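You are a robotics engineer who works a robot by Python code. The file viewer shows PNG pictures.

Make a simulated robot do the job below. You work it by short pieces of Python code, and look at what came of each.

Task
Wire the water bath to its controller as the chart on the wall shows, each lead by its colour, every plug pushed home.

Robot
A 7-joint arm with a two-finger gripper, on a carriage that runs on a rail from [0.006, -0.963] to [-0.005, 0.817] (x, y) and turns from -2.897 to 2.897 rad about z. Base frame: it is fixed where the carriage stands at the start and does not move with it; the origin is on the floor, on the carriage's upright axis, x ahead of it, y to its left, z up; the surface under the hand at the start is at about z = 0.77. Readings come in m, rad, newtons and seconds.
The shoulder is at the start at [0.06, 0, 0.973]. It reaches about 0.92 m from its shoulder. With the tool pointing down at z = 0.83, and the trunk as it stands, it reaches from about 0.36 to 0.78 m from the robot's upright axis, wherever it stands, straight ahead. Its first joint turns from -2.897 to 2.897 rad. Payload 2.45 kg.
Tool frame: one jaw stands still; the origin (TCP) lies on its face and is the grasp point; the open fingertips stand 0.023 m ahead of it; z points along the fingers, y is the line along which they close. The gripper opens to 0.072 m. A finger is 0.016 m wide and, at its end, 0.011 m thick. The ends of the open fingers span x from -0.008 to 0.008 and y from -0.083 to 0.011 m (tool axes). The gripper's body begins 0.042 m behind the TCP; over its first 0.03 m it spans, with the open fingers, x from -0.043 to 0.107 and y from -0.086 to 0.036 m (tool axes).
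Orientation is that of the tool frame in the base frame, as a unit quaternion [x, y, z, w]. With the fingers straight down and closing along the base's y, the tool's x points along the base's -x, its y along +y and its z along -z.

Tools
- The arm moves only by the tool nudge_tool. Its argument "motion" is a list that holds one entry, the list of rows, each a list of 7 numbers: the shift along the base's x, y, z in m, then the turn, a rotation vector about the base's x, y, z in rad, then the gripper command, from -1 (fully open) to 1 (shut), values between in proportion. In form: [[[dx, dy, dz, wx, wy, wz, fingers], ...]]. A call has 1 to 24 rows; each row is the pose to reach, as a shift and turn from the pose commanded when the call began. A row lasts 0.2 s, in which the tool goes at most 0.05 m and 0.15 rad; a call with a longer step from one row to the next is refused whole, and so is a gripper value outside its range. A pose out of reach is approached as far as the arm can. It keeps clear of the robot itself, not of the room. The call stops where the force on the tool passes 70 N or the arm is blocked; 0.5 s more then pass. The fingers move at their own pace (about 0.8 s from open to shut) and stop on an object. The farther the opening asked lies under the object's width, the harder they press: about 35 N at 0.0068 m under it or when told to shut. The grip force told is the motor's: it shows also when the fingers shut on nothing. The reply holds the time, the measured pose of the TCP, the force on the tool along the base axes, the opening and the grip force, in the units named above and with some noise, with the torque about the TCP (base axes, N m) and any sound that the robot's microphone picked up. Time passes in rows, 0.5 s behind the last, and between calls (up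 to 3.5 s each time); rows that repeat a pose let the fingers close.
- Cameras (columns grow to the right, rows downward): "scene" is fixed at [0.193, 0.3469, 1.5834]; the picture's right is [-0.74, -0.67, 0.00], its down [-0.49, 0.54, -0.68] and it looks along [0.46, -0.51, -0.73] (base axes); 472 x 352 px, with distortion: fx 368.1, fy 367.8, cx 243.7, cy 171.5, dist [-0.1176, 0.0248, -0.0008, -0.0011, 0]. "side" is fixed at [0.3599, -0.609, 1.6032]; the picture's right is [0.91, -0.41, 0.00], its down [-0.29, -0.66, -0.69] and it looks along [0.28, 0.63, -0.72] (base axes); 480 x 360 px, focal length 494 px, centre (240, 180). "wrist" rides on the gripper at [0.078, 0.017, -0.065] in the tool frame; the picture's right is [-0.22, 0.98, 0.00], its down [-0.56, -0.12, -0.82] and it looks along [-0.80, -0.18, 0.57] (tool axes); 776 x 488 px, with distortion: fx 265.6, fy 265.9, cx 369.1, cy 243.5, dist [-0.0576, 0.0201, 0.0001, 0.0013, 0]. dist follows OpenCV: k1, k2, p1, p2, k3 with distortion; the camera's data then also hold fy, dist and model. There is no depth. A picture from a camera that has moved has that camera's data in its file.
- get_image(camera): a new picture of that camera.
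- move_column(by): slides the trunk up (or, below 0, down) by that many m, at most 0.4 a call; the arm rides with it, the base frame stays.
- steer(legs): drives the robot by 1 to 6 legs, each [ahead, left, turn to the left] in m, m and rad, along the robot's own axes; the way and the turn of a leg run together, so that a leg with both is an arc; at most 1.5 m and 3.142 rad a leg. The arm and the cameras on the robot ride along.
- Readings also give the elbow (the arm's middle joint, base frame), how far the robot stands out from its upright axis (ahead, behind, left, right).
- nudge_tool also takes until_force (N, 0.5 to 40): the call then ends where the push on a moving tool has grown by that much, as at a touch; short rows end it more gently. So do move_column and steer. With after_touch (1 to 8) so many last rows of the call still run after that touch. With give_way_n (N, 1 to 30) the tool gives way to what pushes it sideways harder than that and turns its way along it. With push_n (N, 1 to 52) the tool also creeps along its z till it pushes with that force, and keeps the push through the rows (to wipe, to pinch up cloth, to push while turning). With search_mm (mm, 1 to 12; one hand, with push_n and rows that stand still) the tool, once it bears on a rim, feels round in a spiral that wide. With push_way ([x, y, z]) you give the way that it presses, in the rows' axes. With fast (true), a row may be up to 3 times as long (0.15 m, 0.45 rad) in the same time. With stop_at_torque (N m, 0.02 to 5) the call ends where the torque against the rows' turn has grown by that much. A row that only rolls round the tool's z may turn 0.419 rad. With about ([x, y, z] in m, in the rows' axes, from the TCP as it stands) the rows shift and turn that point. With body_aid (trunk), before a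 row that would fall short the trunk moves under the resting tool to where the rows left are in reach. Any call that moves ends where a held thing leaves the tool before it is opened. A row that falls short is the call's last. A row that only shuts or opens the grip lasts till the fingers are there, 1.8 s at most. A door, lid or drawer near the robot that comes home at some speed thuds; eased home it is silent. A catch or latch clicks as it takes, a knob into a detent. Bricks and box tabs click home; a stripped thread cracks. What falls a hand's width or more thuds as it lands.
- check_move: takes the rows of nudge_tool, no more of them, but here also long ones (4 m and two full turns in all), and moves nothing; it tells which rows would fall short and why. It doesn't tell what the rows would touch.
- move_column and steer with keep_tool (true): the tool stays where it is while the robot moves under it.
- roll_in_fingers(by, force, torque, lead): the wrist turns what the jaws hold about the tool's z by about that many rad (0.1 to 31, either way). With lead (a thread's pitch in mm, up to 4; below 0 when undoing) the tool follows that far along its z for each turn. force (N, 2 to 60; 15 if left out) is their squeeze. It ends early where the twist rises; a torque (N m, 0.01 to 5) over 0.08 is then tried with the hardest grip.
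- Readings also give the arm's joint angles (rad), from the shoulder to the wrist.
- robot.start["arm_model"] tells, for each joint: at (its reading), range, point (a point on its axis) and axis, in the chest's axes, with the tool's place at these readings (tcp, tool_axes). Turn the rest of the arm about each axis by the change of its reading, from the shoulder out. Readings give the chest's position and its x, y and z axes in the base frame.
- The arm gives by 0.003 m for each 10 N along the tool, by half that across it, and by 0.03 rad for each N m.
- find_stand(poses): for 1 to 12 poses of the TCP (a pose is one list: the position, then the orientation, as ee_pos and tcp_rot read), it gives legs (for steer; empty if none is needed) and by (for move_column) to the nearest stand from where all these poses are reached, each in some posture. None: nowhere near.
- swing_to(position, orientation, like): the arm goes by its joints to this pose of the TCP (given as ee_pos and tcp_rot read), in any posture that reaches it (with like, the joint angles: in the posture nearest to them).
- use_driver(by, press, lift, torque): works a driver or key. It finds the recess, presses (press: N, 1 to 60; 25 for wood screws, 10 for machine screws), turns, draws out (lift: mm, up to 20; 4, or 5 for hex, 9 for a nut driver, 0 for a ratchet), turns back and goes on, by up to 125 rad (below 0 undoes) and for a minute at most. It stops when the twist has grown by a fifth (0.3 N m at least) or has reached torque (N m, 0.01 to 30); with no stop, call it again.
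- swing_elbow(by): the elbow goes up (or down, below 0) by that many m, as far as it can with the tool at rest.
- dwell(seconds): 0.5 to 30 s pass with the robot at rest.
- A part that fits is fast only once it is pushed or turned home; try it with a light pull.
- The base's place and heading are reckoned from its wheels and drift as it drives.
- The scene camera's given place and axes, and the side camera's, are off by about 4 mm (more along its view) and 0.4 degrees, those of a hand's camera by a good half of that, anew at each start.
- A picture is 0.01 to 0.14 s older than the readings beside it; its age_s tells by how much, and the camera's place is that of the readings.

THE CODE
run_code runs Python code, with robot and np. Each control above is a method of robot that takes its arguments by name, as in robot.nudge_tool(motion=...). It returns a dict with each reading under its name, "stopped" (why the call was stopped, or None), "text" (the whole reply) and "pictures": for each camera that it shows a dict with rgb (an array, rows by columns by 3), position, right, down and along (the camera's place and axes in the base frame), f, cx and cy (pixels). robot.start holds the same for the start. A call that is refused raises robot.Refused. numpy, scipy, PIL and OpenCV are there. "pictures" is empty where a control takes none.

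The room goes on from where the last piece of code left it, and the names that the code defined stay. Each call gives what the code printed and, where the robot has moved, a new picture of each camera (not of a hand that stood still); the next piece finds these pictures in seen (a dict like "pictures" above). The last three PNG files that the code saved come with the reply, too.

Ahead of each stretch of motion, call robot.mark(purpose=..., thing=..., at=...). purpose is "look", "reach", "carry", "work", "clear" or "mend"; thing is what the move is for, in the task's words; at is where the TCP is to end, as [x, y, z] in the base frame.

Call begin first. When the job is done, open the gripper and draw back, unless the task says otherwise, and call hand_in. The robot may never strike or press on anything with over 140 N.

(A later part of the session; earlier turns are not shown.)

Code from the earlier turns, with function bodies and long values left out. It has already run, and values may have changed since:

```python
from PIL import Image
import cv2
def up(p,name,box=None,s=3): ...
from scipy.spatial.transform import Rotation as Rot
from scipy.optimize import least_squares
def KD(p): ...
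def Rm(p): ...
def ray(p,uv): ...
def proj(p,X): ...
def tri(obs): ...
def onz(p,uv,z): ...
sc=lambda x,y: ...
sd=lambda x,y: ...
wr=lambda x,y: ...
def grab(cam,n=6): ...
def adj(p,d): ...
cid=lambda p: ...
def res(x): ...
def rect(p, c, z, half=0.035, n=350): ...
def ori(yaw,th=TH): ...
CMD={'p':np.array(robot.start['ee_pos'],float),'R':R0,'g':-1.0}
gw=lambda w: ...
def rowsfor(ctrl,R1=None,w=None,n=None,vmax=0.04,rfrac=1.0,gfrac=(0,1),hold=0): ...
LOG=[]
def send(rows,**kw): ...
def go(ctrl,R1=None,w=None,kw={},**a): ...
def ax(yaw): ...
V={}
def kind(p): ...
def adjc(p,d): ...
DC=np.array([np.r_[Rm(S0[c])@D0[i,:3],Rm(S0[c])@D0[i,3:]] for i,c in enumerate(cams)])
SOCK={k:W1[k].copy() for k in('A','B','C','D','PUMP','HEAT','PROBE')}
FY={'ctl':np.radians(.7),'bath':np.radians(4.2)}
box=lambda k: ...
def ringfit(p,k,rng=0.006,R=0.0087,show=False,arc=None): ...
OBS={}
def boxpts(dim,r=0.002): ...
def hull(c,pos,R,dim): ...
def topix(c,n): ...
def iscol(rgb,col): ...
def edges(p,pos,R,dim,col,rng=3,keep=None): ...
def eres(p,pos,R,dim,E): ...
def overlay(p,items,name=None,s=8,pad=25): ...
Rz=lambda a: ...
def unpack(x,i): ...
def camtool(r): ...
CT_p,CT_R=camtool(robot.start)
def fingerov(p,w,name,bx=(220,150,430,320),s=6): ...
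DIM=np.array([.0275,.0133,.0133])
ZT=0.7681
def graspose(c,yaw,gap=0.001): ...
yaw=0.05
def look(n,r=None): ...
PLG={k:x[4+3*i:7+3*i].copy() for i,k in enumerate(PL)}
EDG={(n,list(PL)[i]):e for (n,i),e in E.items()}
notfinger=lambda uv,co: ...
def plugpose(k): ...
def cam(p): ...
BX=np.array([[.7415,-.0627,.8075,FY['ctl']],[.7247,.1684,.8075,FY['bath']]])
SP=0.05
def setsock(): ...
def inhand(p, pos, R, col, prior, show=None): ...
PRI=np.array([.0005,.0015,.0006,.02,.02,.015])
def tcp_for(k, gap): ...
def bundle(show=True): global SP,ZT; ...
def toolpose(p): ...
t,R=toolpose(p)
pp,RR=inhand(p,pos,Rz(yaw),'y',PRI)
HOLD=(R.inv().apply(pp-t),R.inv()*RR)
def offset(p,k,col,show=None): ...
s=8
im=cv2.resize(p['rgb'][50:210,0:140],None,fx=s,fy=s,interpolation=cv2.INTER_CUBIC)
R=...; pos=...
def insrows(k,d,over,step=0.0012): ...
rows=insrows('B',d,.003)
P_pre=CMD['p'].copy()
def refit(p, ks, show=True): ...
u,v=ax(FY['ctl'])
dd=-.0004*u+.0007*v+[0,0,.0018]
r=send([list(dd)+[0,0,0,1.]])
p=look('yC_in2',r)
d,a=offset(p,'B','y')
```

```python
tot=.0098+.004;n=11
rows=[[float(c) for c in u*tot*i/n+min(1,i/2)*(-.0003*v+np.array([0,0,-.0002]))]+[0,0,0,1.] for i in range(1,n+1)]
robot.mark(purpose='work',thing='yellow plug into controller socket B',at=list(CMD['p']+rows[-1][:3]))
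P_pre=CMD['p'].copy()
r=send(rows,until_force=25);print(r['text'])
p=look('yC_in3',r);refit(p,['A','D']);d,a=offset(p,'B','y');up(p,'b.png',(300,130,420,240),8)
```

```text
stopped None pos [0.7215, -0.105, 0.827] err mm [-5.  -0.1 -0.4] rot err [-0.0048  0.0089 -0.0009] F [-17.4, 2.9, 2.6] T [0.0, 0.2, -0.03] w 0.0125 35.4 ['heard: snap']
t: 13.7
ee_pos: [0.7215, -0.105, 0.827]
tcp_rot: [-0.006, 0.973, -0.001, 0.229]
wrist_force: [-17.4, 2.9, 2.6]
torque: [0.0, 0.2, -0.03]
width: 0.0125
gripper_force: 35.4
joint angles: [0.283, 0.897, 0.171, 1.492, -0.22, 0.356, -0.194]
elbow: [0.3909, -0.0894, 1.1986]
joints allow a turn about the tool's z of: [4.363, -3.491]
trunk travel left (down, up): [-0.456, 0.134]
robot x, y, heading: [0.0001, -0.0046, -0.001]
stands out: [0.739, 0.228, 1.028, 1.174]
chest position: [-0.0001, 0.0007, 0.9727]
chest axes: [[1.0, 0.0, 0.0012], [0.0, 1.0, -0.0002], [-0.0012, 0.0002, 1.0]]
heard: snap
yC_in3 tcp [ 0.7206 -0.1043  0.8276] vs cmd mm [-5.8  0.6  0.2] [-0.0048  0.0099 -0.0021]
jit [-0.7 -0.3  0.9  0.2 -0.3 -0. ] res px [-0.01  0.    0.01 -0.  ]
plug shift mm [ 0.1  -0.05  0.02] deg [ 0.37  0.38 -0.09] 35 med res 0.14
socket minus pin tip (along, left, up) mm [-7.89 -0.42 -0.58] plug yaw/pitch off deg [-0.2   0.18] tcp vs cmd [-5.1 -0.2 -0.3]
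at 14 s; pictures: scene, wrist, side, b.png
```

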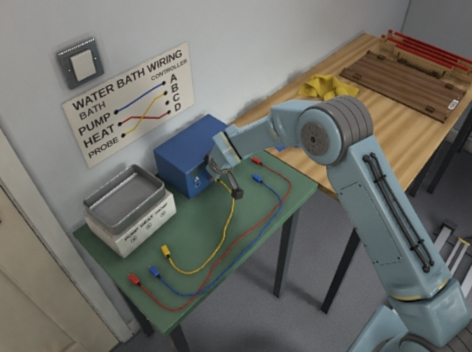

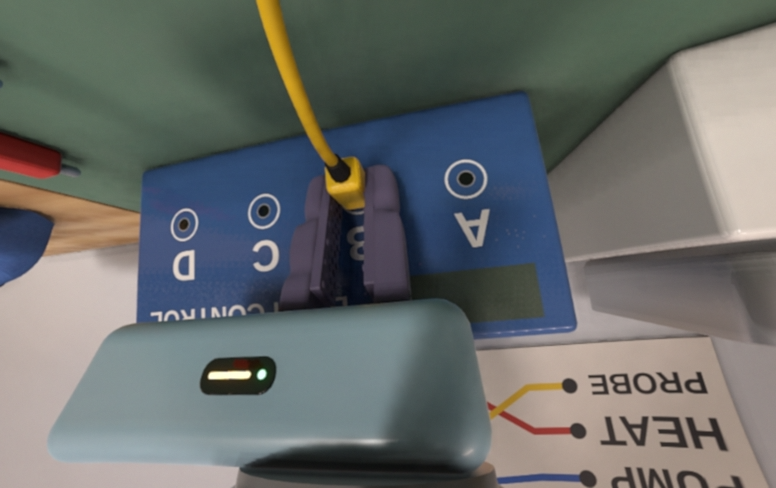

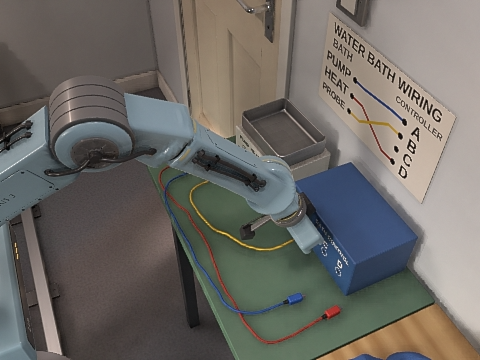

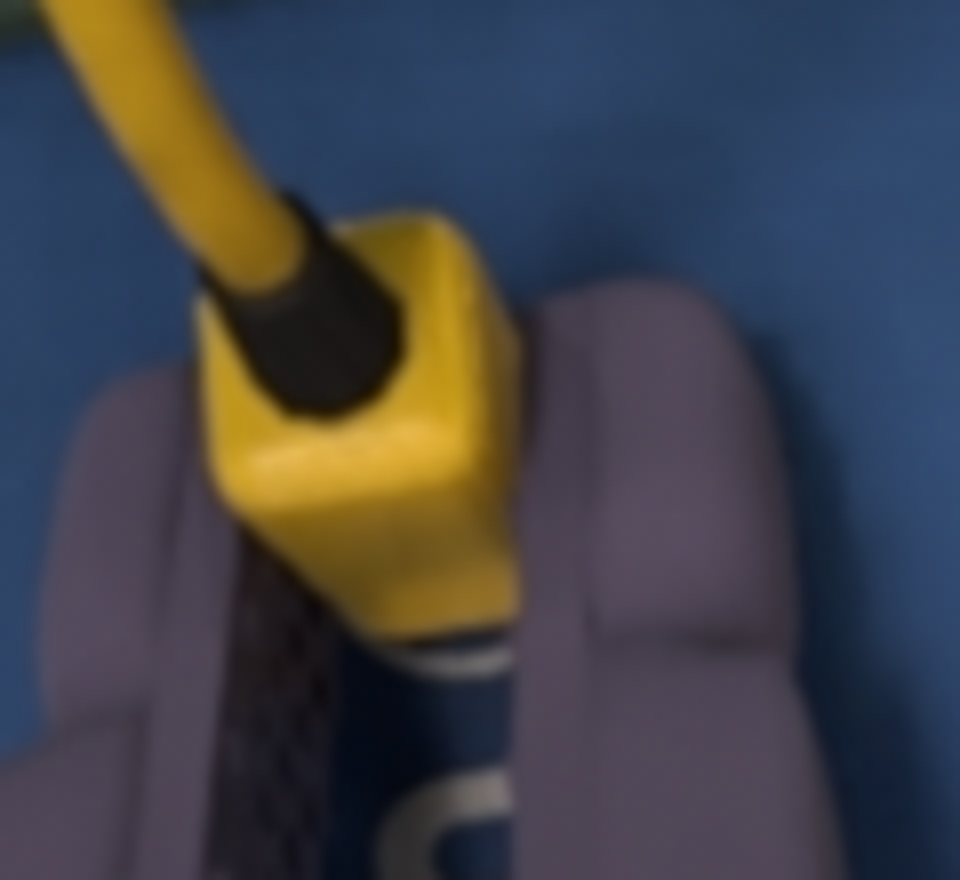

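```python
def pull(k,dist):
    u,v=ax(FY[box(k)])
    rows=[[float(c) for c in -u*dist*f]+[0,0,0,1.] for f in(.55,.85,1,1,1)]
    return send(rows)
robot.mark(purpose='work',thing='yellow plug in socket B, light pull to check',at=list(np.array(r['ee_pos'])))
r=pull('B',.0062)
p=look('yC_pull',r);refit(p,['A','D']);d,a=offset(p,'B','y')
```

```text
stopped None pos [0.7213, -0.1051, 0.8268] err mm [ 1.  -0.1 -0.6] rot err [-0.0057 -0.0032  0.003 ] F [-3.0, 3.1, 3.6] T [-0.01, 0.02, 0.04] w 0.0125 34.9 ['mean force: [-3.2, 2.22, 3.13]']
yC_pull tcp [ 0.7208 -0.1048  0.827 ] vs cmd mm [ 0.5  0.1 -0.4] [-0.0065 -0.0002  0.0032]
jit [-0.4 -0.   0.3  0.1 -0.5  1.1] res px [-0.    0.01  0.   -0.01]
plug shift mm [ 0.1  -0.07  0.05] deg [ 0.38  0.35 -0.14] 37 med res 0.13
socket minus pin tip (along, left, up) mm [-7.76 -0.36 -0.71] plug yaw/pitch off deg [0.03 0.8 ] tcp vs cmd [ 0.7 -0.3 -0.5]
at 15 s; pictures: scene, wrist, side
```

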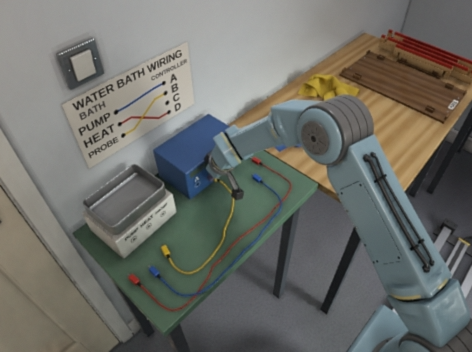

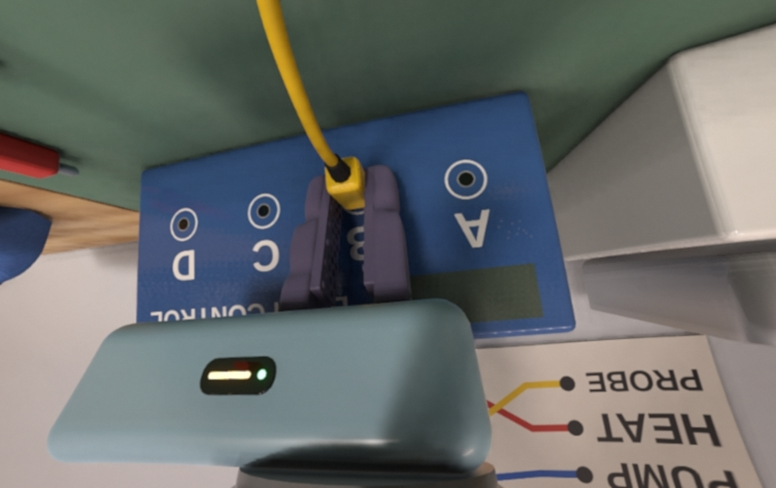

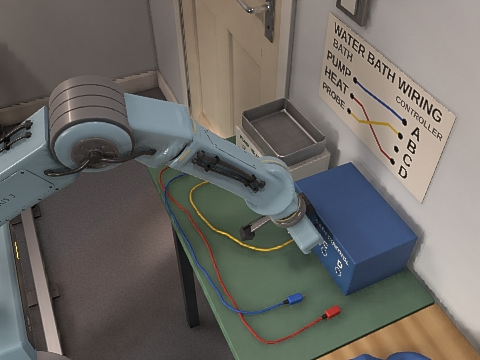

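```python
r=pull('B',.0025)
p=look('yC_pull2',r);refit(p,['A','D']);d,a=offset(p,'B','y')
```

```text
stopped None pos [0.7211, -0.1051, 0.8267] err mm [ 3.3 -0.1 -0.7] rot err [-0.0037 -0.0076  0.0034] F [5.1, 2.0, 1.3] T [0.02, -0.05, 0.08] w 0.0125 34.7 ['mean force: [4.91, 1.41, 0.57]']
yC_pull2 tcp [ 0.7199 -0.105   0.8281] vs cmd mm [2.1 0.  0.7] [-0.0062 -0.005   0.0026]
jit [-0.3 -1.   1.2  1.   0.4  0.3] res px [-0.01 -0.    0.01 -0.01]
plug shift mm [ 0.12 -0.08  0.04] deg [ 0.39  0.32 -0.12] 37 med res 0.13
socket minus pin tip (along, left, up) mm [-7.71 -0.37 -0.73] plug yaw/pitch off deg [0.09 1.05] tcp vs cmd [ 3.1 -0.3 -0.6]
at 16 s; pictures: scene, wrist, side
```

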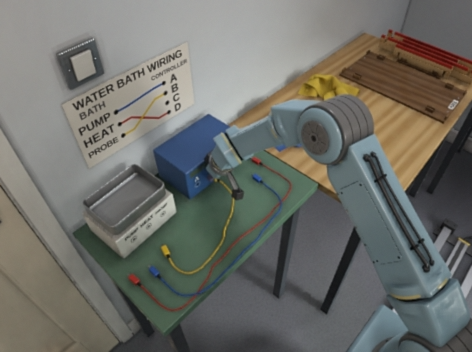

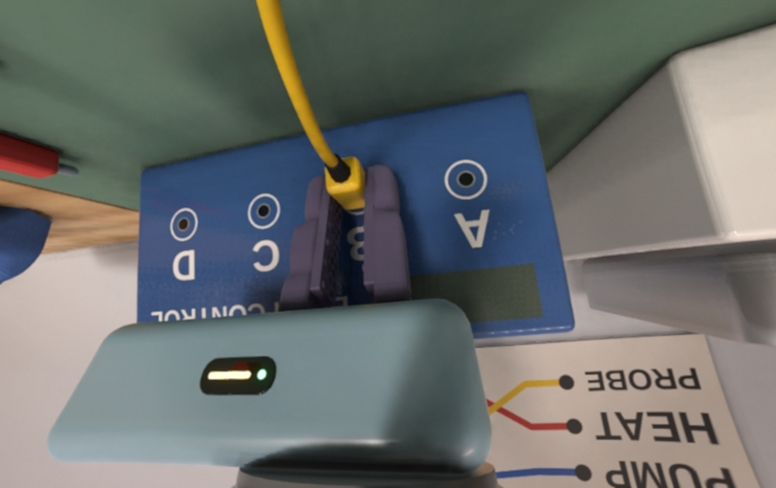

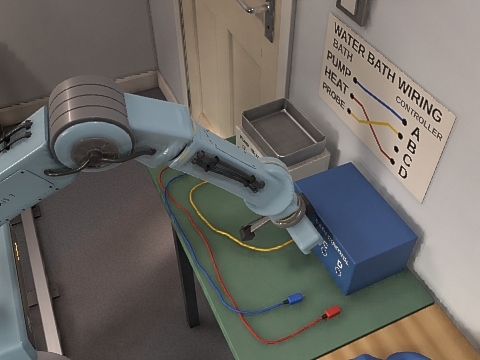

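```python
def graspose(c,yaw,gap=0.001):
    u,v=ax(yaw);return np.r_[c[:2],0.7960]-0.008*u+(DIM[1]/2+gap)*v
def release(k,what):
    u,v=ax(FY[box(k)]);tz=CMD['R'].as_matrix()[:,2]
    robot.mark(purpose='clear',thing=what,at=list(CMD['p']+.002*v+.0015*u))
    return [[float(c) for c in .0015*u+.0005*v]+[0,0,0,gw(.022)],[float(c) for c in .0015*u+.002*v]+[0,0,0,gw(.024)]]
def joined(rows,ctrl,R1,w,**a):
    # rows, then a flowing path from their end, as one call
    sv=dict(CMD);l=np.array(rows[-1]);CMD['p']=CMD['p']+l[:3];CMD['g']=l[6]
    r2=rowsfor(ctrl,R1,w,**a);CMD.update(sv)
    return rows+[[float(c) for c in np.array(q[:3])+l[:3]]+q[3:] for q in r2]
def fitplug(p,k,show=None):
    x=np.r_[PLG[k],0.];x0=x.copy()
    f=lambda x:(np.r_[x[:2],ZT+DIM[2]/2+x[3]],Rz(x[2]),DIM)
    for it in range(4):
        E=edges(p,*f(x),k[0],rng=6 if it<2 else 2,keep=notfinger)
        s=least_squares(lambda x:np.r_[eres(p,*f(x),E)/.7,(x-x0)/[.002,.002,.05,.0004]],x,loss='soft_l1',x_scale=[1e-3,1e-3,.02,1e-3]);x=s.x
    print(k,'fit',x.round(4),'moved mm',((x-x0)[:2]*1e3).round(1),len(E),np.median(abs(eres(p,*f(x),E))).round(2))
    if show:overlay(p,[(*f(x),E)],show,8,35)
    return x
rel=release('B','yellow plug in socket B')
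r=send(rel)
yaw=PLG['blueC'][2];g=graspose(PLG['blueC'],yaw,.0025);tz=CMD['R'].as_matrix()[:,2]
robot.mark(purpose='reach',thing='blue lead, plug for the controller',at=list(g))
r=go([CMD['p']-.05*tz,g+[-.005,.0,.07],g+[-.003,0,.025],g],ori(yaw),0.024,vmax=.03,rfrac=.75)
p=look('bC_at',r);up(p,'b.png',(200,80,620,320),3.3)
```

```text
stopped None pos [0.7205, -0.104, 0.8276] err mm [ 1.2 -1.   0.2] rot err [ 0.0002 -0.0013  0.0044] F [-0.1, 0.1, 0.3] T [0.0, 0.01, 0.01] w 0.0238 0.0 []
stopped None pos [0.646, -0.2042, 0.795] err mm [ 0.8  0.4 -1. ] rot err [-0.0016 -0.0056  0.001 ] F [-2.0, 0.2, 2.8] T [-0.01, 0.02, 0.0] w 0.0238 0.0 []
bC_at tcp [ 0.6453 -0.2041  0.7948] vs cmd mm [ 0.   0.5 -1.2] [-0.0025 -0.0038  0.0004]
at 19 s; pictures: scene, wrist, side, b.png
```

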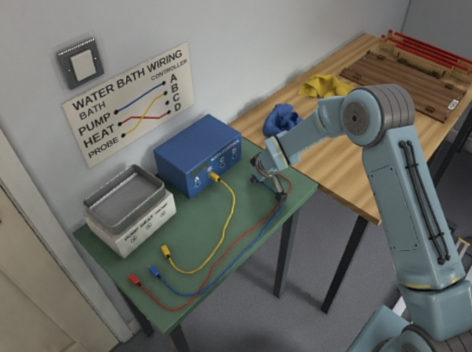

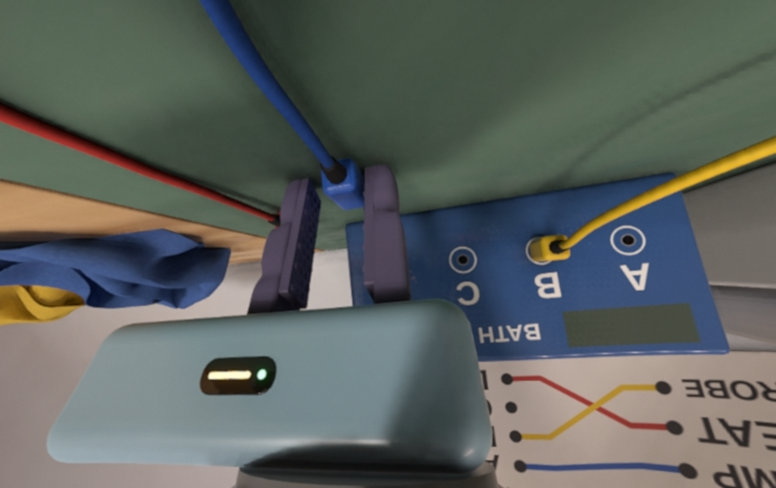

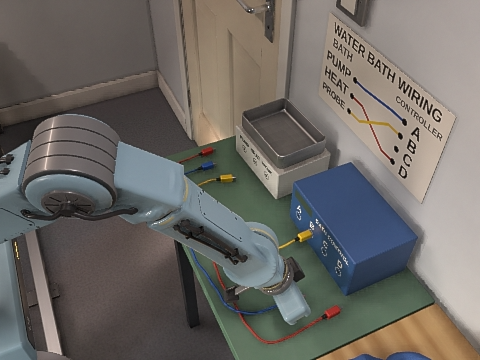

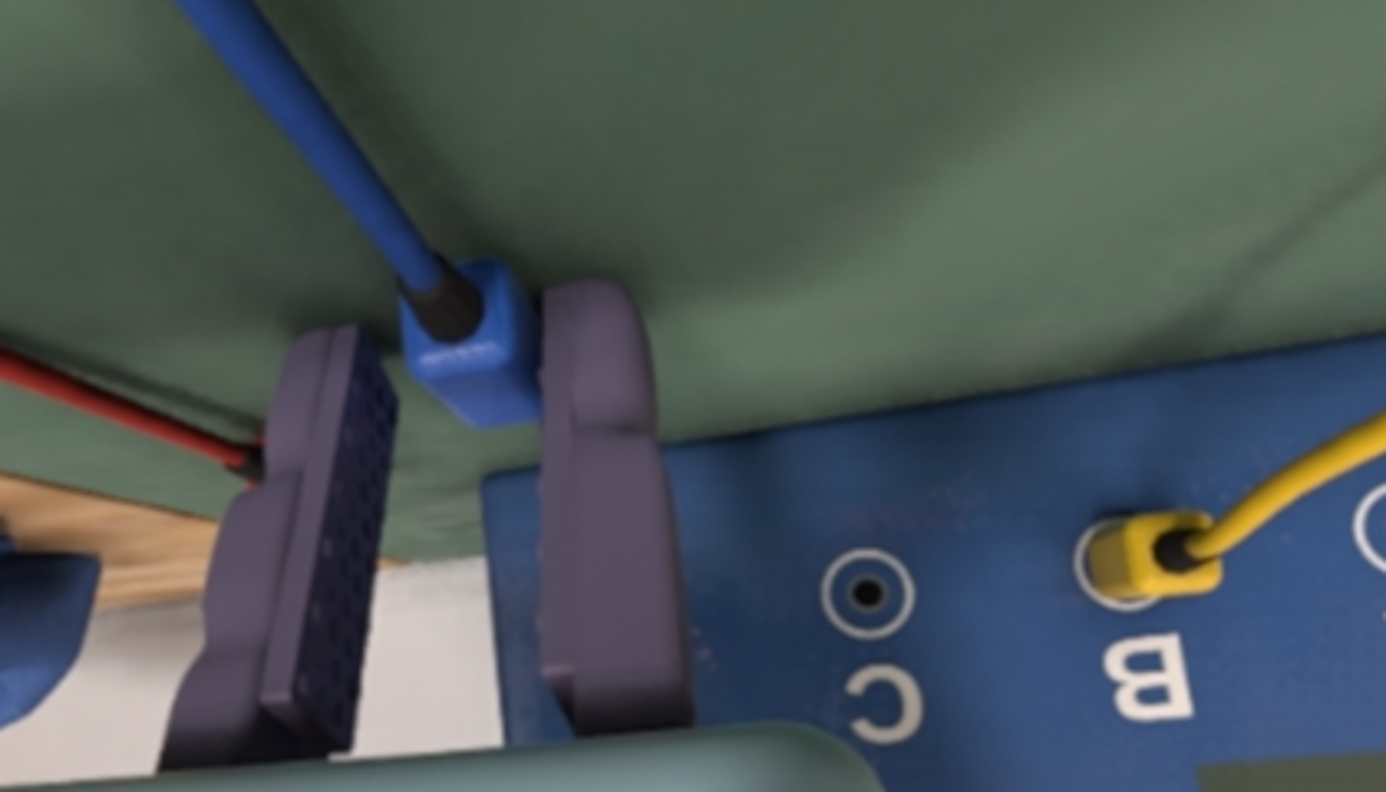

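```python
refit(p,['A','C']);xp=fitplug(p,'blueC')
def seated(p,k,col,show=None):
    y=FY[box(k)];u,v=ax(y);pos=SOCK[k]-u*DIM[0]/2;R=Rz(y);x=np.zeros(6)
    f=lambda x:(pos+R.apply(x[:3]),R*Rot.from_rotvec(x[3:]),DIM)
    for it in range(3):
        E=edges(p,*f(x),col,rng=3 if it==0 else 2)
        x=least_squares(lambda x:np.r_[eres(p,*f(x),E)/.7,x/[.005,.0003,.0003,.1,.03,.03]],x,loss='soft_l1',x_scale=[1e-3]*3+[.02]*3).x
    print(k,'seated: gap mm',round(-x[0]*1e3,2),(x[1:3]*1e3).round(2),np.degrees(x[3:]).round(1),len(E))
    if show:overlay(p,[(*f(x),E)],show,12,14)
seated(p,'B','y','a.png')
def grip(p,xp,k,what):
    global HOLD
    t,R=toolpose(p);u,v=ax(xp[2]);c=np.r_[xp[:2],ZT+DIM[2]/2]
    gap=(t-c)@v-DIM[1]/2;al=(c-t)@u;print('gap to fixed jaw',round(gap*1e3,1),'ahead',round(al*1e3,1),'z',round(t[2],4))
    dd=-v*(gap-.0003)+u*np.clip(al-.0075,-.003,.003)*(abs(al-.0075)>.001)+[0,0,.0008 if LOG[-1]['wrist_force'][2]>1.5 else 0]
    w=(Rz(xp[2])*ori(0)*CMD['R'].inv()).as_rotvec()
    robot.mark(purpose='reach',thing=what,at=list(CMD['p']+dd))
    row=[float(a) for a in np.r_[dd,w]]
    r=send([row+[gw(.016)],row+[1.]])
    q=look(k+'_grip',r);return q,r,c
p,r,c=grip(p,xp,'blueC','blue lead, plug for the controller')
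def hold(p,c,yaw,col,ks):
    global HOLD
    refit(p,ks);t,R=toolpose(p);u,v=ax(yaw);pos=c+v*((t-c)@v-DIM[1]/2-.0004)
    pp,RR=inhand(p,pos,Rz(yaw),col,PRI);HOLD=(R.inv().apply(pp-t),R.inv()*RR);print('hold',HOLD[0].round(4))
hold(p,c,xp[2],'b',['A','C'])
if 0.010<r['width']<0.015 and r['gripper_force']>25:
    tp,Rt=tcp_for('A',0.0138);tp=tp+[0,.0003,.0006];u,v=ax(FY['ctl'])
    robot.mark(purpose='carry',thing='blue lead, plug to controller socket A',at=list(tp))
    r=go([CMD['p']+[0,0,.06],[.672,-.125,.868],tp-.03*u+[0,0,.025],tp-.022*u,tp],Rt,vmax=0.026)
    p=look('bC_ins',r);up(p,'b.png',(240,90,520,300),5)
```

```text
jit [-0.5 -0.2  0.2  0.7 -0.7  1.3] res px [ 0.    0.02 -0.01 -0.03]
blueC fit [ 0.6507 -0.2136 -0.0437  0.0007] moved mm [-2.   0.6] 69 0.19
B seated: gap mm -0.68 [-0.01  0.41] [ 4.2 -0.9  1.2] 74
gap to fixed jaw 2.1 ahead 5.8 z 0.7944
stopped None pos [0.6441, -0.2066, 0.7953] err mm [ 0.6 -0.3 -1.5] rot err [-0.0001 -0.0076  0.0005] F [-0.2, 0.0, 0.4] T [0.01, -0.02, -0.01] w 0.0129 34.7 []
blueC_grip tcp [ 0.6447 -0.2067  0.7957] vs cmd mm [ 1.2 -0.4 -1.1] [-0.0019 -0.0038 -0.0034]
jit [-0.1 -0.4 -0.9  0.9  1.2  0.6] res px [ 0.02  0.01 -0.02 -0.02]
plug shift mm [-0.1  -0.41  0.51] deg [ 0.63 -0.62  0.09] 47 med res 0.23
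hold [ 0.0028 -0.0074  0.021 ]
stopped None pos [0.7081, -0.0542, 0.8264] err mm [ 1.3  1.1 -1.8] rot err [-0.0004  0.0007 -0.0007] F [0.8, 0.4, -0.1] T [0.04, 0.02, -0.02] w 0.0129 35.0 []
bC_ins tcp [ 0.7079 -0.054   0.827 ] vs cmd mm [ 1.2  1.3 -1.2] [-0.0002  0.0055 -0.0009]
at 23 s; pictures: scene, wrist, side, a.png, b.png
```

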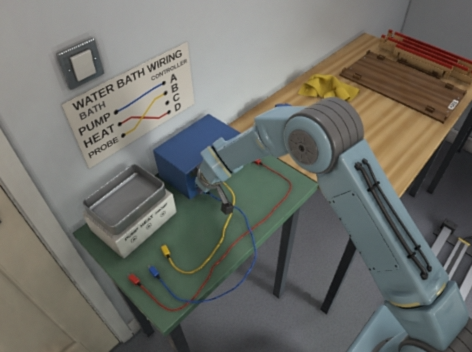

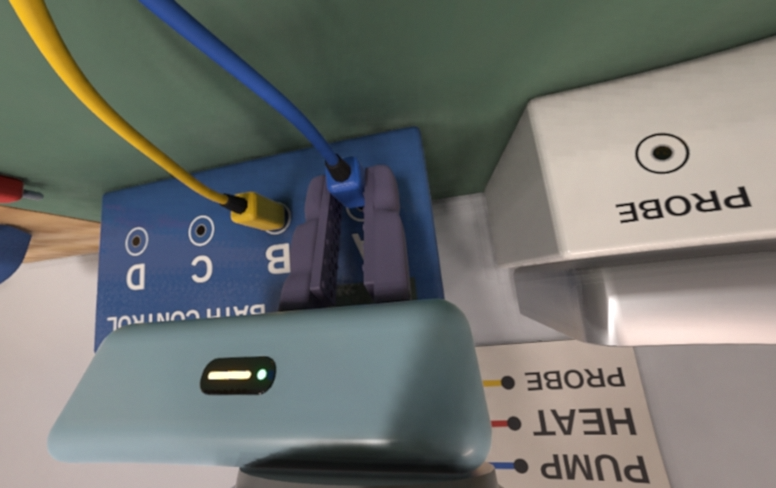

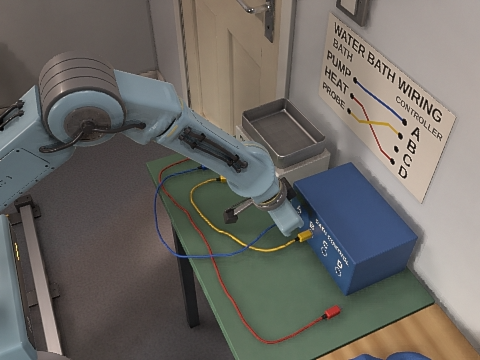

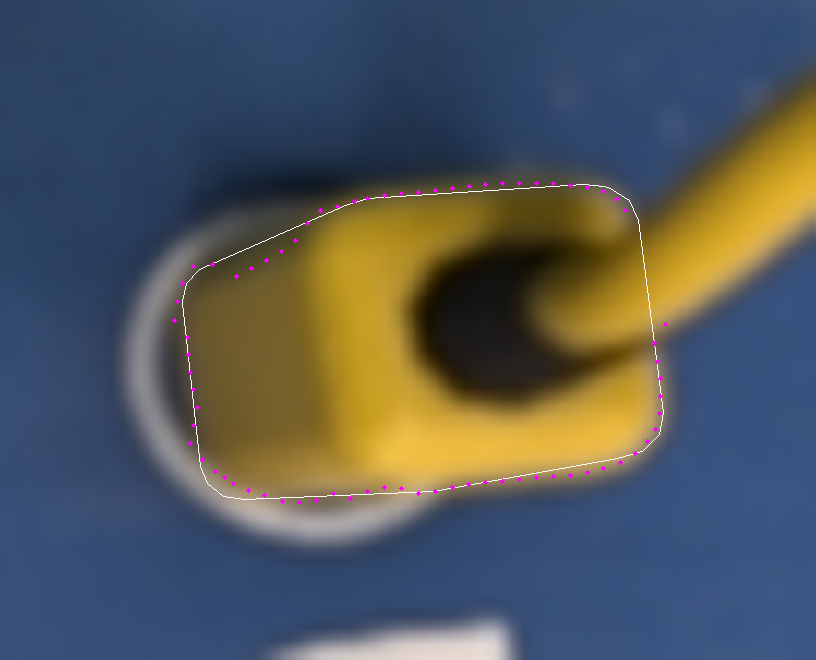

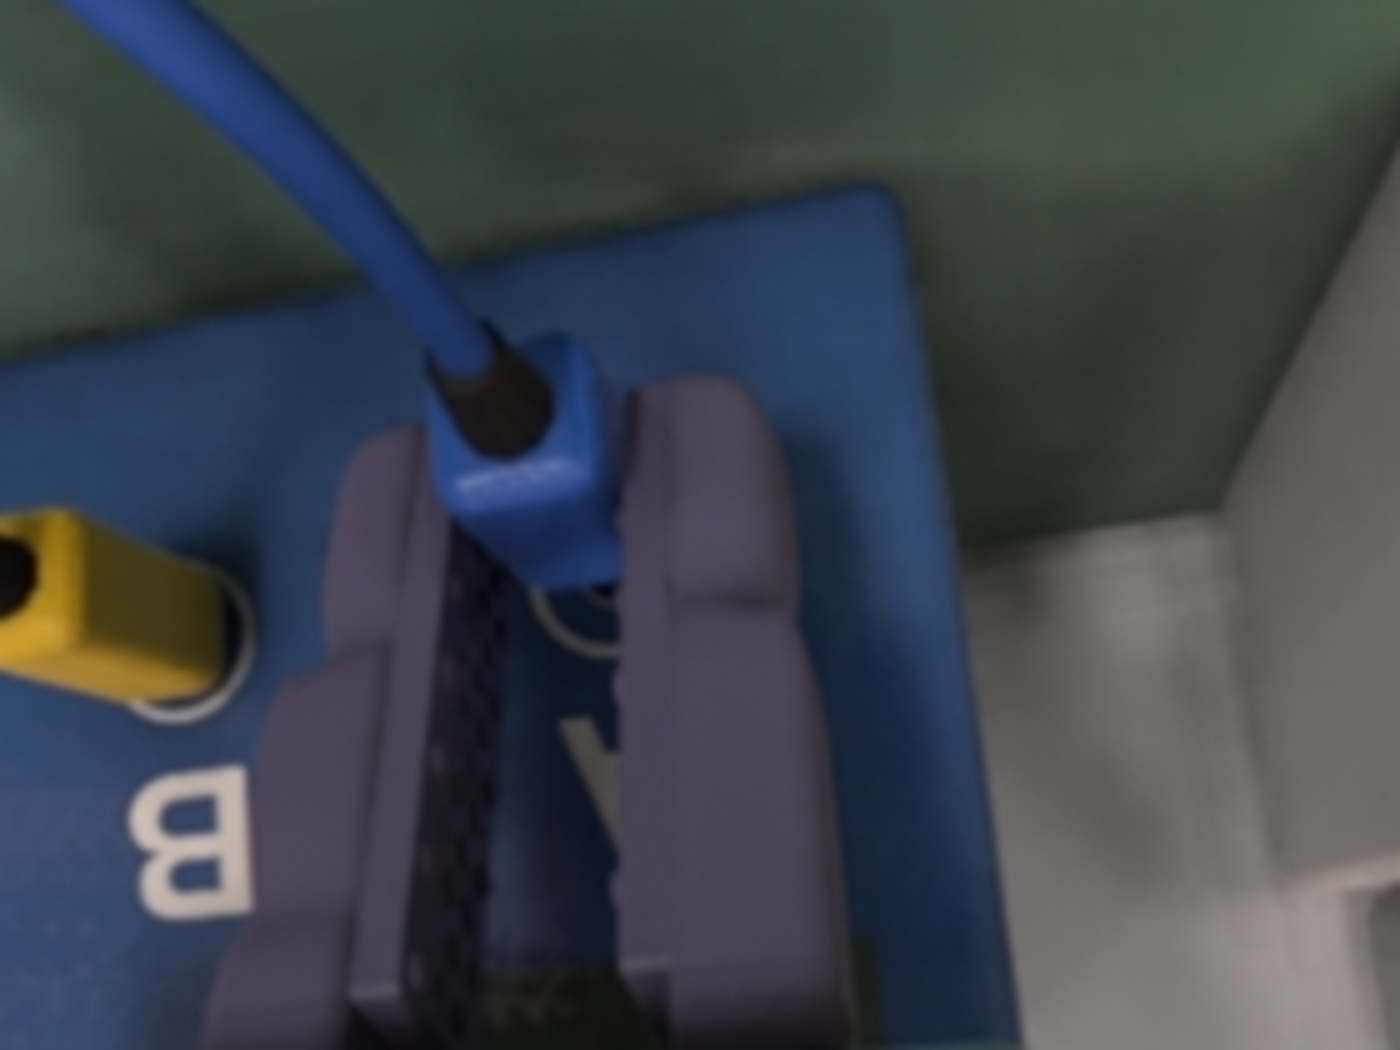

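```python
def crop(p,b=(312,145,376,222),s=9,g=.7):
    im=cv2.resize(p['rgb'][b[1]:b[3],b[0]:b[2]],None,fx=s,fy=s,interpolation=cv2.INTER_CUBIC);im=(255*(im/255.)**g).astype(np.uint8)
    im[::10*s,::4]=255;im[::4,::10*s]=255;return im
Image.fromarray(np.vstack([np.hstack([crop(V['yC_grip']),crop(V['yC_in2'])]),np.hstack([crop(V['blueC_grip']),crop(V['bC_ins'])])])).save('a.png')
p=V['bC_ins'];ob=refit(p,['C','D','PROBE'])
def offset0(p,k):
    t,R=toolpose(p);pp,RR=t+R.apply(HOLD[0]),R*HOLD[1]
    u,v=ax(FY[box(k)]);a=RR.apply([1,0,0]);tip=pp+a*(DIM[0]/2+.009);d=SOCK[k]-tip
    print('socket minus pin tip (along, left, up) mm',(np.array([d@u,d@v,d[2]])*1e3).round(2),'plug yaw/pitch off deg',np.degrees([a@v,a[2]]).round(2),'tcp vs cmd',((t-CMD['p'])*1e3).round(1))
    return np.array([d@u,d@v,d[2]]),pp,RR
d,pp,RR=offset0(p,'A')
q=V['blueC_grip'];t,R=toolpose(q);a=(t+R.apply(HOLD[0]),R*HOLD[1],DIM)
im1=overlay(q,[(*a,edges(q,*a,'b',2))],None,9,14);im2=overlay(p,[(pp,RR,DIM,None)],None,9,14)
h=min(im1.shape[0],im2.shape[0]);Image.fromarray((255*(np.hstack([im1[:h],im2[:h]])/255.)**.7).astype(np.uint8)).save('b.png')
seated(p,'B','y')
```

```text
jit [-1.1 -0.2  0.8  0.5  0.3  0.6] res px [-0.06 -0.01  0.05  0.   -0.    0.  ]
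socket minus pin tip (along, left, up) mm [ 3.16 -0.51  1.08] plug yaw/pitch off deg [0.18 0.11] tcp vs cmd [ 1.8  0.2 -1.7]
B seated: gap mm 1.09 [-0.65  0.61] [2.1 0.6 1.5] 75
at 23 s; pictures: a.png, b.png
```

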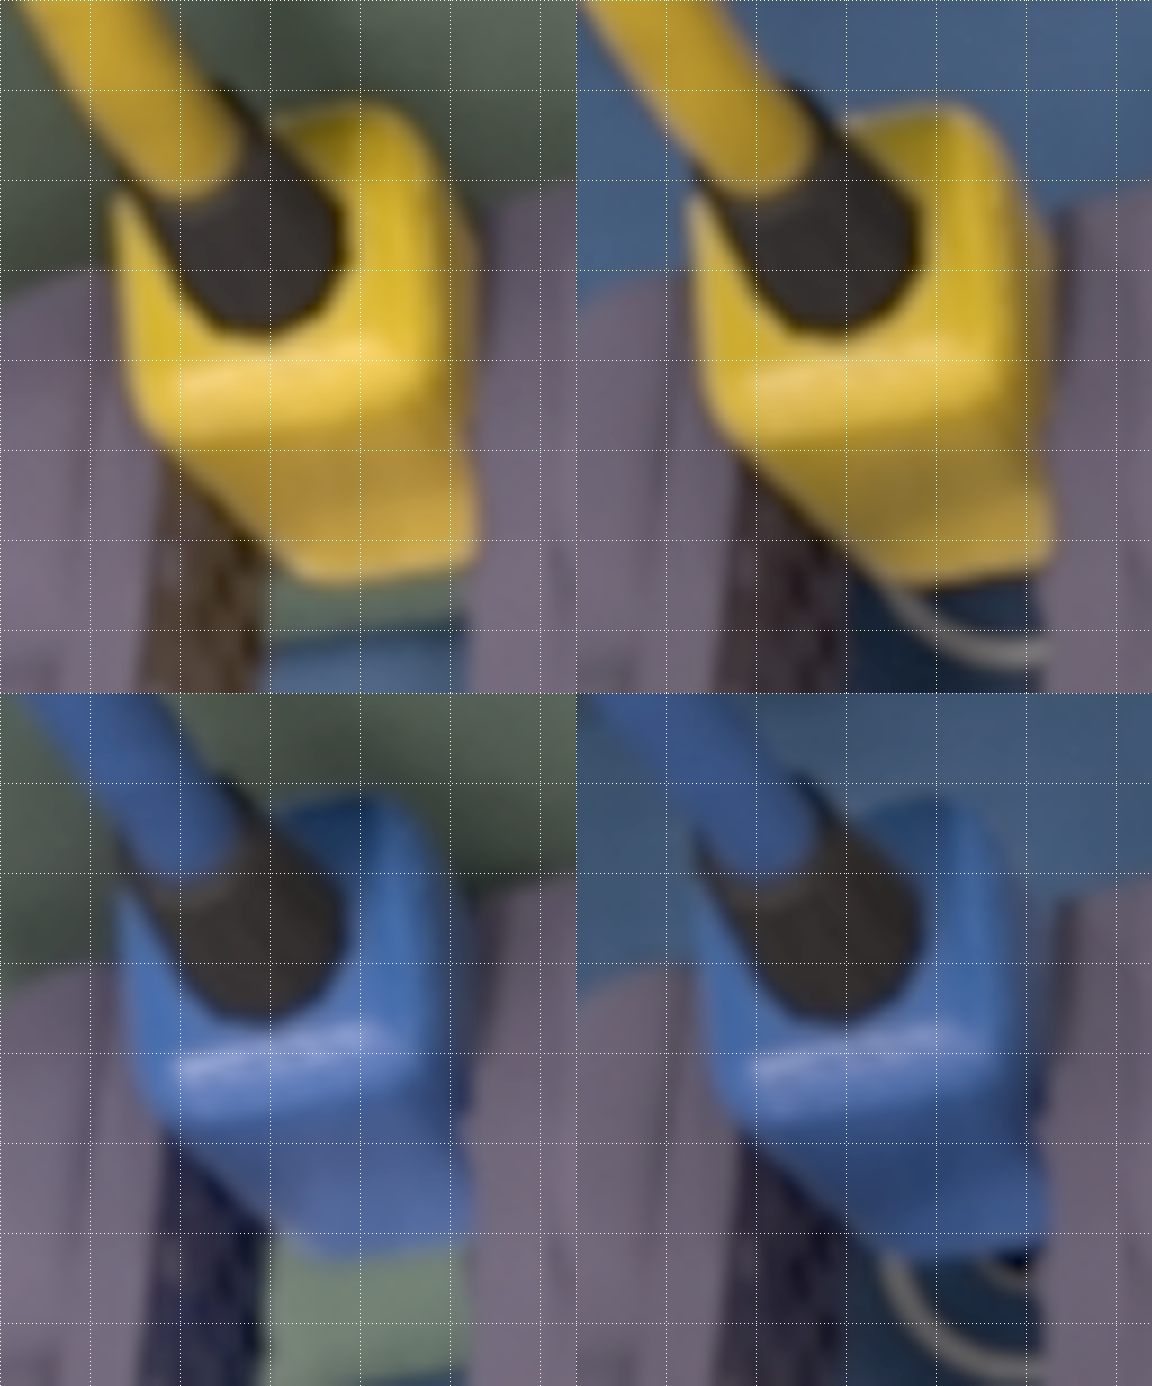

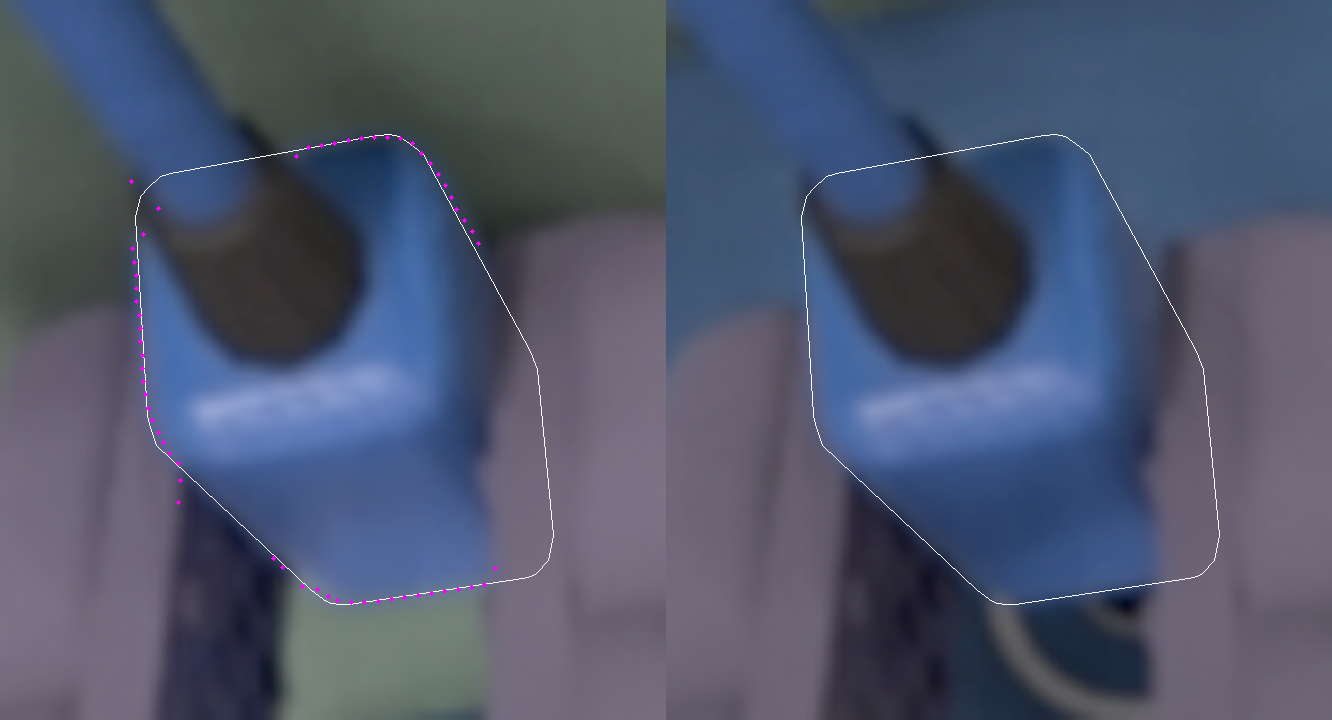

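```python
def align(k,d,bias,fwd):
    u,v=ax(FY[box(k)]);dd=u*fwd+v*(d[1]-bias[0])+[0,0,d[2]-bias[1]]
    return send([[float(c) for c in dd]+[0,0,0,1.]])
def push(p,k,d,bias,over=.0052):
    u,v=ax(FY[box(k)]);t,R=toolpose(p);lead=(t-CMD['p'])@u
    tot=d[0]+.0079+lead+over;n=int(np.ceil(tot/.0015));lat=v*(d[1]-bias[0])+[0,0,d[2]-bias[1]]
    rows=[[float(c) for c in u*tot*i/n+lat]+[0,0,0,1.] for i in range(1,n+1)]
    return send(rows,until_force=28)
bias=(0,-.0003);u,v=ax(FY['ctl'])
robot.mark(purpose='work',thing='blue plug into controller socket A',at=list(toolpose(p)[0]+u*.011+[0,0,.0013]))
r=align('A',d,bias,.0008)
p=look('bC_ins2',r);refit(p,['C','D','PROBE']);d,pp,RR=offset0(p,'A')
if np.hypot(d[1]-bias[0],d[2]-bias[1])<.0009:
    r=push(p,'A',d,bias)
    p=look('bC_in',r);refit(p,['C','D','PROBE']);d,pp,RR=offset0(p,'A')
up(p,'b.png',(240,120,420,260),7)
```

```text
stopped None pos [0.71, -0.0561, 0.8276] err mm [ 2.4 -0.3 -2. ] rot err [-0.0004  0.0007 -0.0007] F [0.4, -0.3, 0.1] T [-0.02, 0.01, 0.0] w 0.0129 34.8 []
bC_ins2 tcp [ 0.7089 -0.0562  0.8281] vs cmd mm [ 1.3 -0.4 -1.5] [-0.0016  0.0043 -0.0016]
jit [ 0.1 -0.4  0.4  0.9  1.6  1.9] res px [-0.04 -0.03  0.04  0.01  0.    0.01]
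socket minus pin tip (along, left, up) mm [ 2.42  0.35 -0.01] plug yaw/pitch off deg [0.2  0.17] tcp vs cmd [ 1.7 -0.2 -2. ]
stopped None pos [0.7205, -0.0549, 0.8289] err mm [-4.2  0.3 -1. ] rot err [ 0.0058  0.0133 -0.0013] F [-17.2, 3.0, 1.9] T [0.04, 0.18, 0.04] w 0.0129 35.1 ['heard: snap']
bC_in tcp [ 0.7193 -0.055   0.8288] vs cmd mm [-5.4  0.2 -1. ] [ 0.0019  0.0142 -0.0034]
jit [-0.5 -0.2  0.8  0.6  1.7  1.4] res px [-0.06 -0.03  0.06  0.02  0.    0.01]
socket minus pin tip (along, left, up) mm [-8.13 -0.15 -0.58] plug yaw/pitch off deg [ 0.1  -0.38] tcp vs cmd [-4.8 -0.1 -1.4]
at 26 s; pictures: scene, wrist, side, b.png
```

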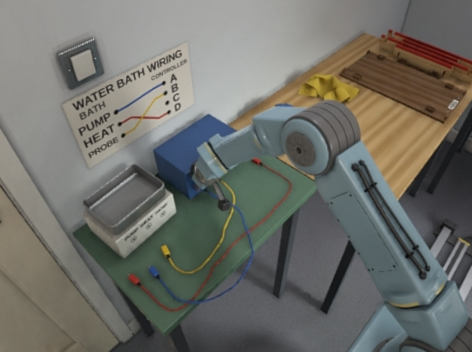

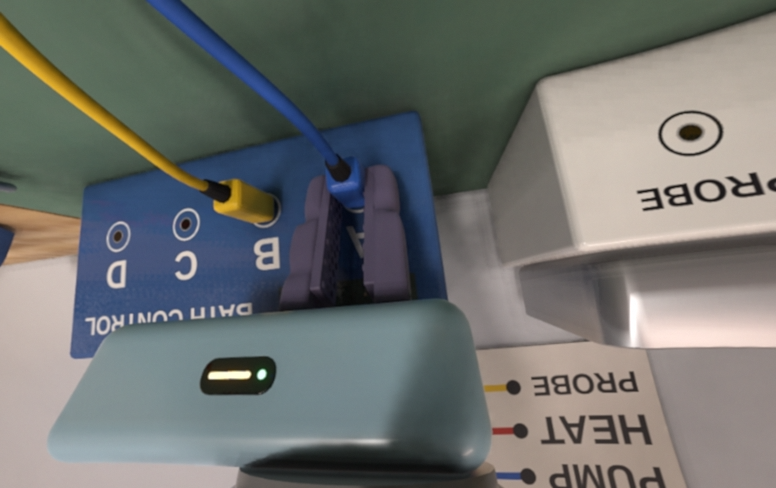

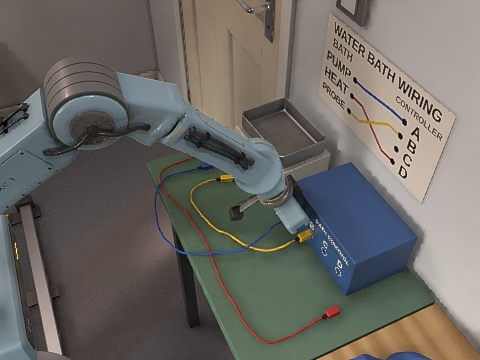

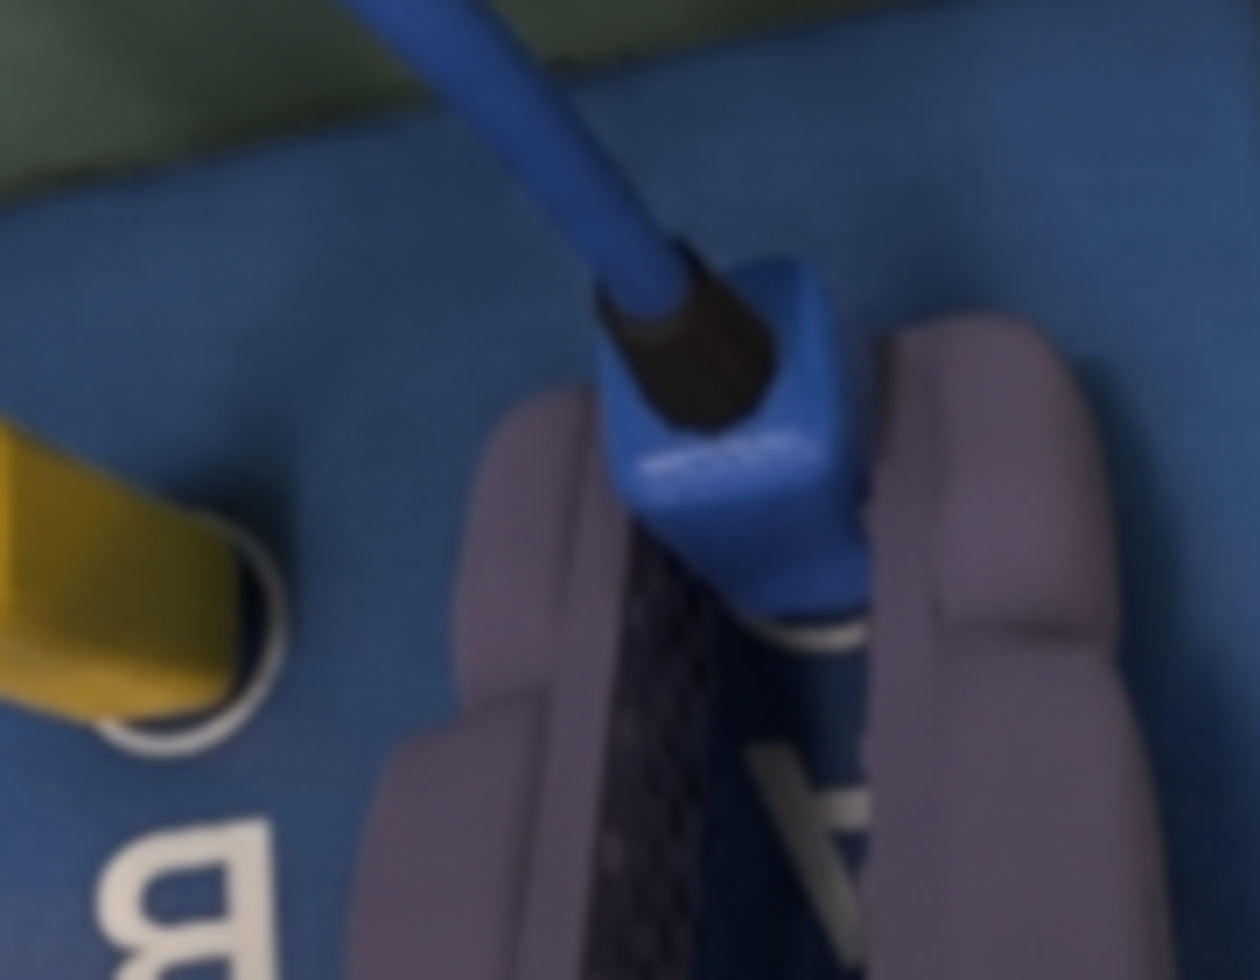

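```python
robot.mark(purpose='work',thing='blue plug in socket A, light pull to check',at=list(np.array(r['ee_pos'])))
r=pull('A',.0083)
p=look('bC_pull',r);refit(p,['C','D','PROBE']);d,pp,RR=offset0(p,'A')
# cloth hull: voxels that look blue in both start views
G=np.mgrid[.6:.88:.004,-.55:-.3:.004,.77:.87:.004].reshape(3,-1).T;ok=np.ones(len(G),bool)
for n in('sc0','w0'):
    uv=proj(cam(V[n]),G).round().astype(int);I=V[n]['rgb'].astype(float);c=I[np.clip(uv[:,1],0,I.shape[0]-1),np.clip(uv[:,0],0,I.shape[1]-1)]
    ok&=(c[:,2]>1.25*c[:,0])
C=G[ok];print(C.min(0),C.max(0));print('near hand',C[(C[:,1]>-.36)].max(0) if (C[:,1]>-.36).any() else None, C[(C[:,1]>-.36)].min(0) if (C[:,1]>-.36).any() else None)
```

```text
stopped None pos [0.7202, -0.055, 0.8286] err mm [ 3.8  0.3 -1.3] rot err [ 0.003  -0.0012  0.0021] F [3.9, 1.6, -0.7] T [0.0, -0.05, 0.07] w 0.0129 34.8 ['mean force: [4.96, 1.25, -1.15]']
bC_pull tcp [ 0.7194 -0.0563  0.8282] vs cmd mm [ 3.  -1.  -1.7] [-0.0015 -0.0009  0.0015]
jit [ 0.6 -0.1  0.1  0.7  1.3  2.4] res px [-0.01 -0.04  0.02  0.02  0.    0.01]
socket minus pin tip (along, left, up) mm [-8.11 -0.1  -0.65] plug yaw/pitch off deg [0.35 0.49] tcp vs cmd [ 3.2 -0.2 -1.8]
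[ 0.6   -0.542  0.77 ] [ 0.836 -0.358  0.866]
near hand [ 0.7   -0.358  0.786] [ 0.668 -0.358  0.77 ]
at 27 s; pictures: scene, wrist, side
```

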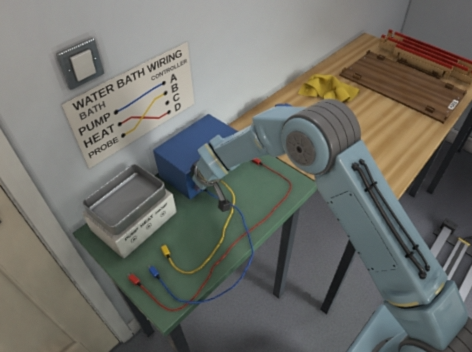

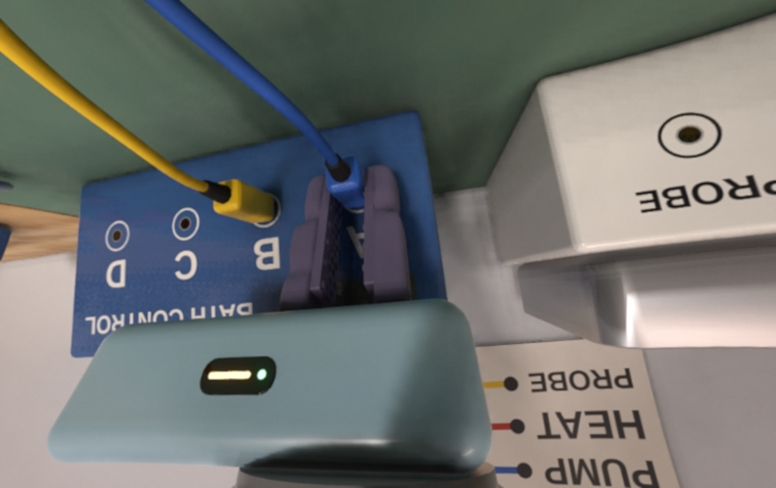

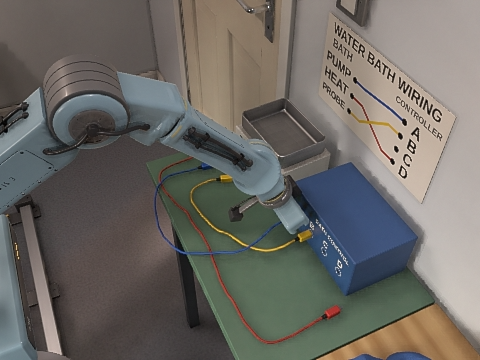

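```python
def graspose(c,yaw,gap=0.001):
    u,v=ax(yaw);return np.r_[c[:2],0.7968]-0.0085*u+(DIM[1]/2+gap)*v
r=send(release('A','blue plug in socket A'))
yaw=PLG['redC'][2];g=graspose(PLG['redC'],yaw,.0025);tz=CMD['R'].as_matrix()[:,2]
robot.mark(purpose='reach',thing='red lead, plug for the controller',at=list(g))
r=go([CMD['p']-.05*tz,g+[-.005,.0,.072],g+[-.003,0,.025],g],ori(yaw),0.024,vmax=.036,rfrac=.75)
p=look('rC_at',r);refit(p,['C','D']);xp=fitplug(p,'redC','a.png');up(p,'b.png',(280,120,776,330),3)
```

```text
stopped None pos [0.7188, -0.0528, 0.828] err mm [ 0.9  0.5 -1.9] rot err [ 0.0031 -0.0032  0.0021] F [0.3, -0.4, 0.3] T [0.01, 0.02, -0.01] w 0.0237 0.0 []
stopped None pos [0.6943, -0.255, 0.7931] err mm [ 1.7  3.3 -3.7] rot err [-0.0013 -0.0013 -0.0038] F [0.9, 0.2, 1.1] T [-0.03, 0.0, -0.04] w 0.0237 0.1 []
rC_at tcp [ 0.6931 -0.2566  0.7935] vs cmd mm [ 0.6  1.7 -3.3] [-0.0008  0.0006 -0.0037]
jit [ 0.2  0.6 -0.3 -0.7  0.5  0.1] res px [ 0.01 -0.   -0.    0.01]
redC fit [ 7.013e-01 -2.681e-01 -6.150e-02  2.000e-04] moved mm [-0.4 -1.3] 46 0.59
at 31 s; pictures: scene, wrist, side, a.png, b.png
```

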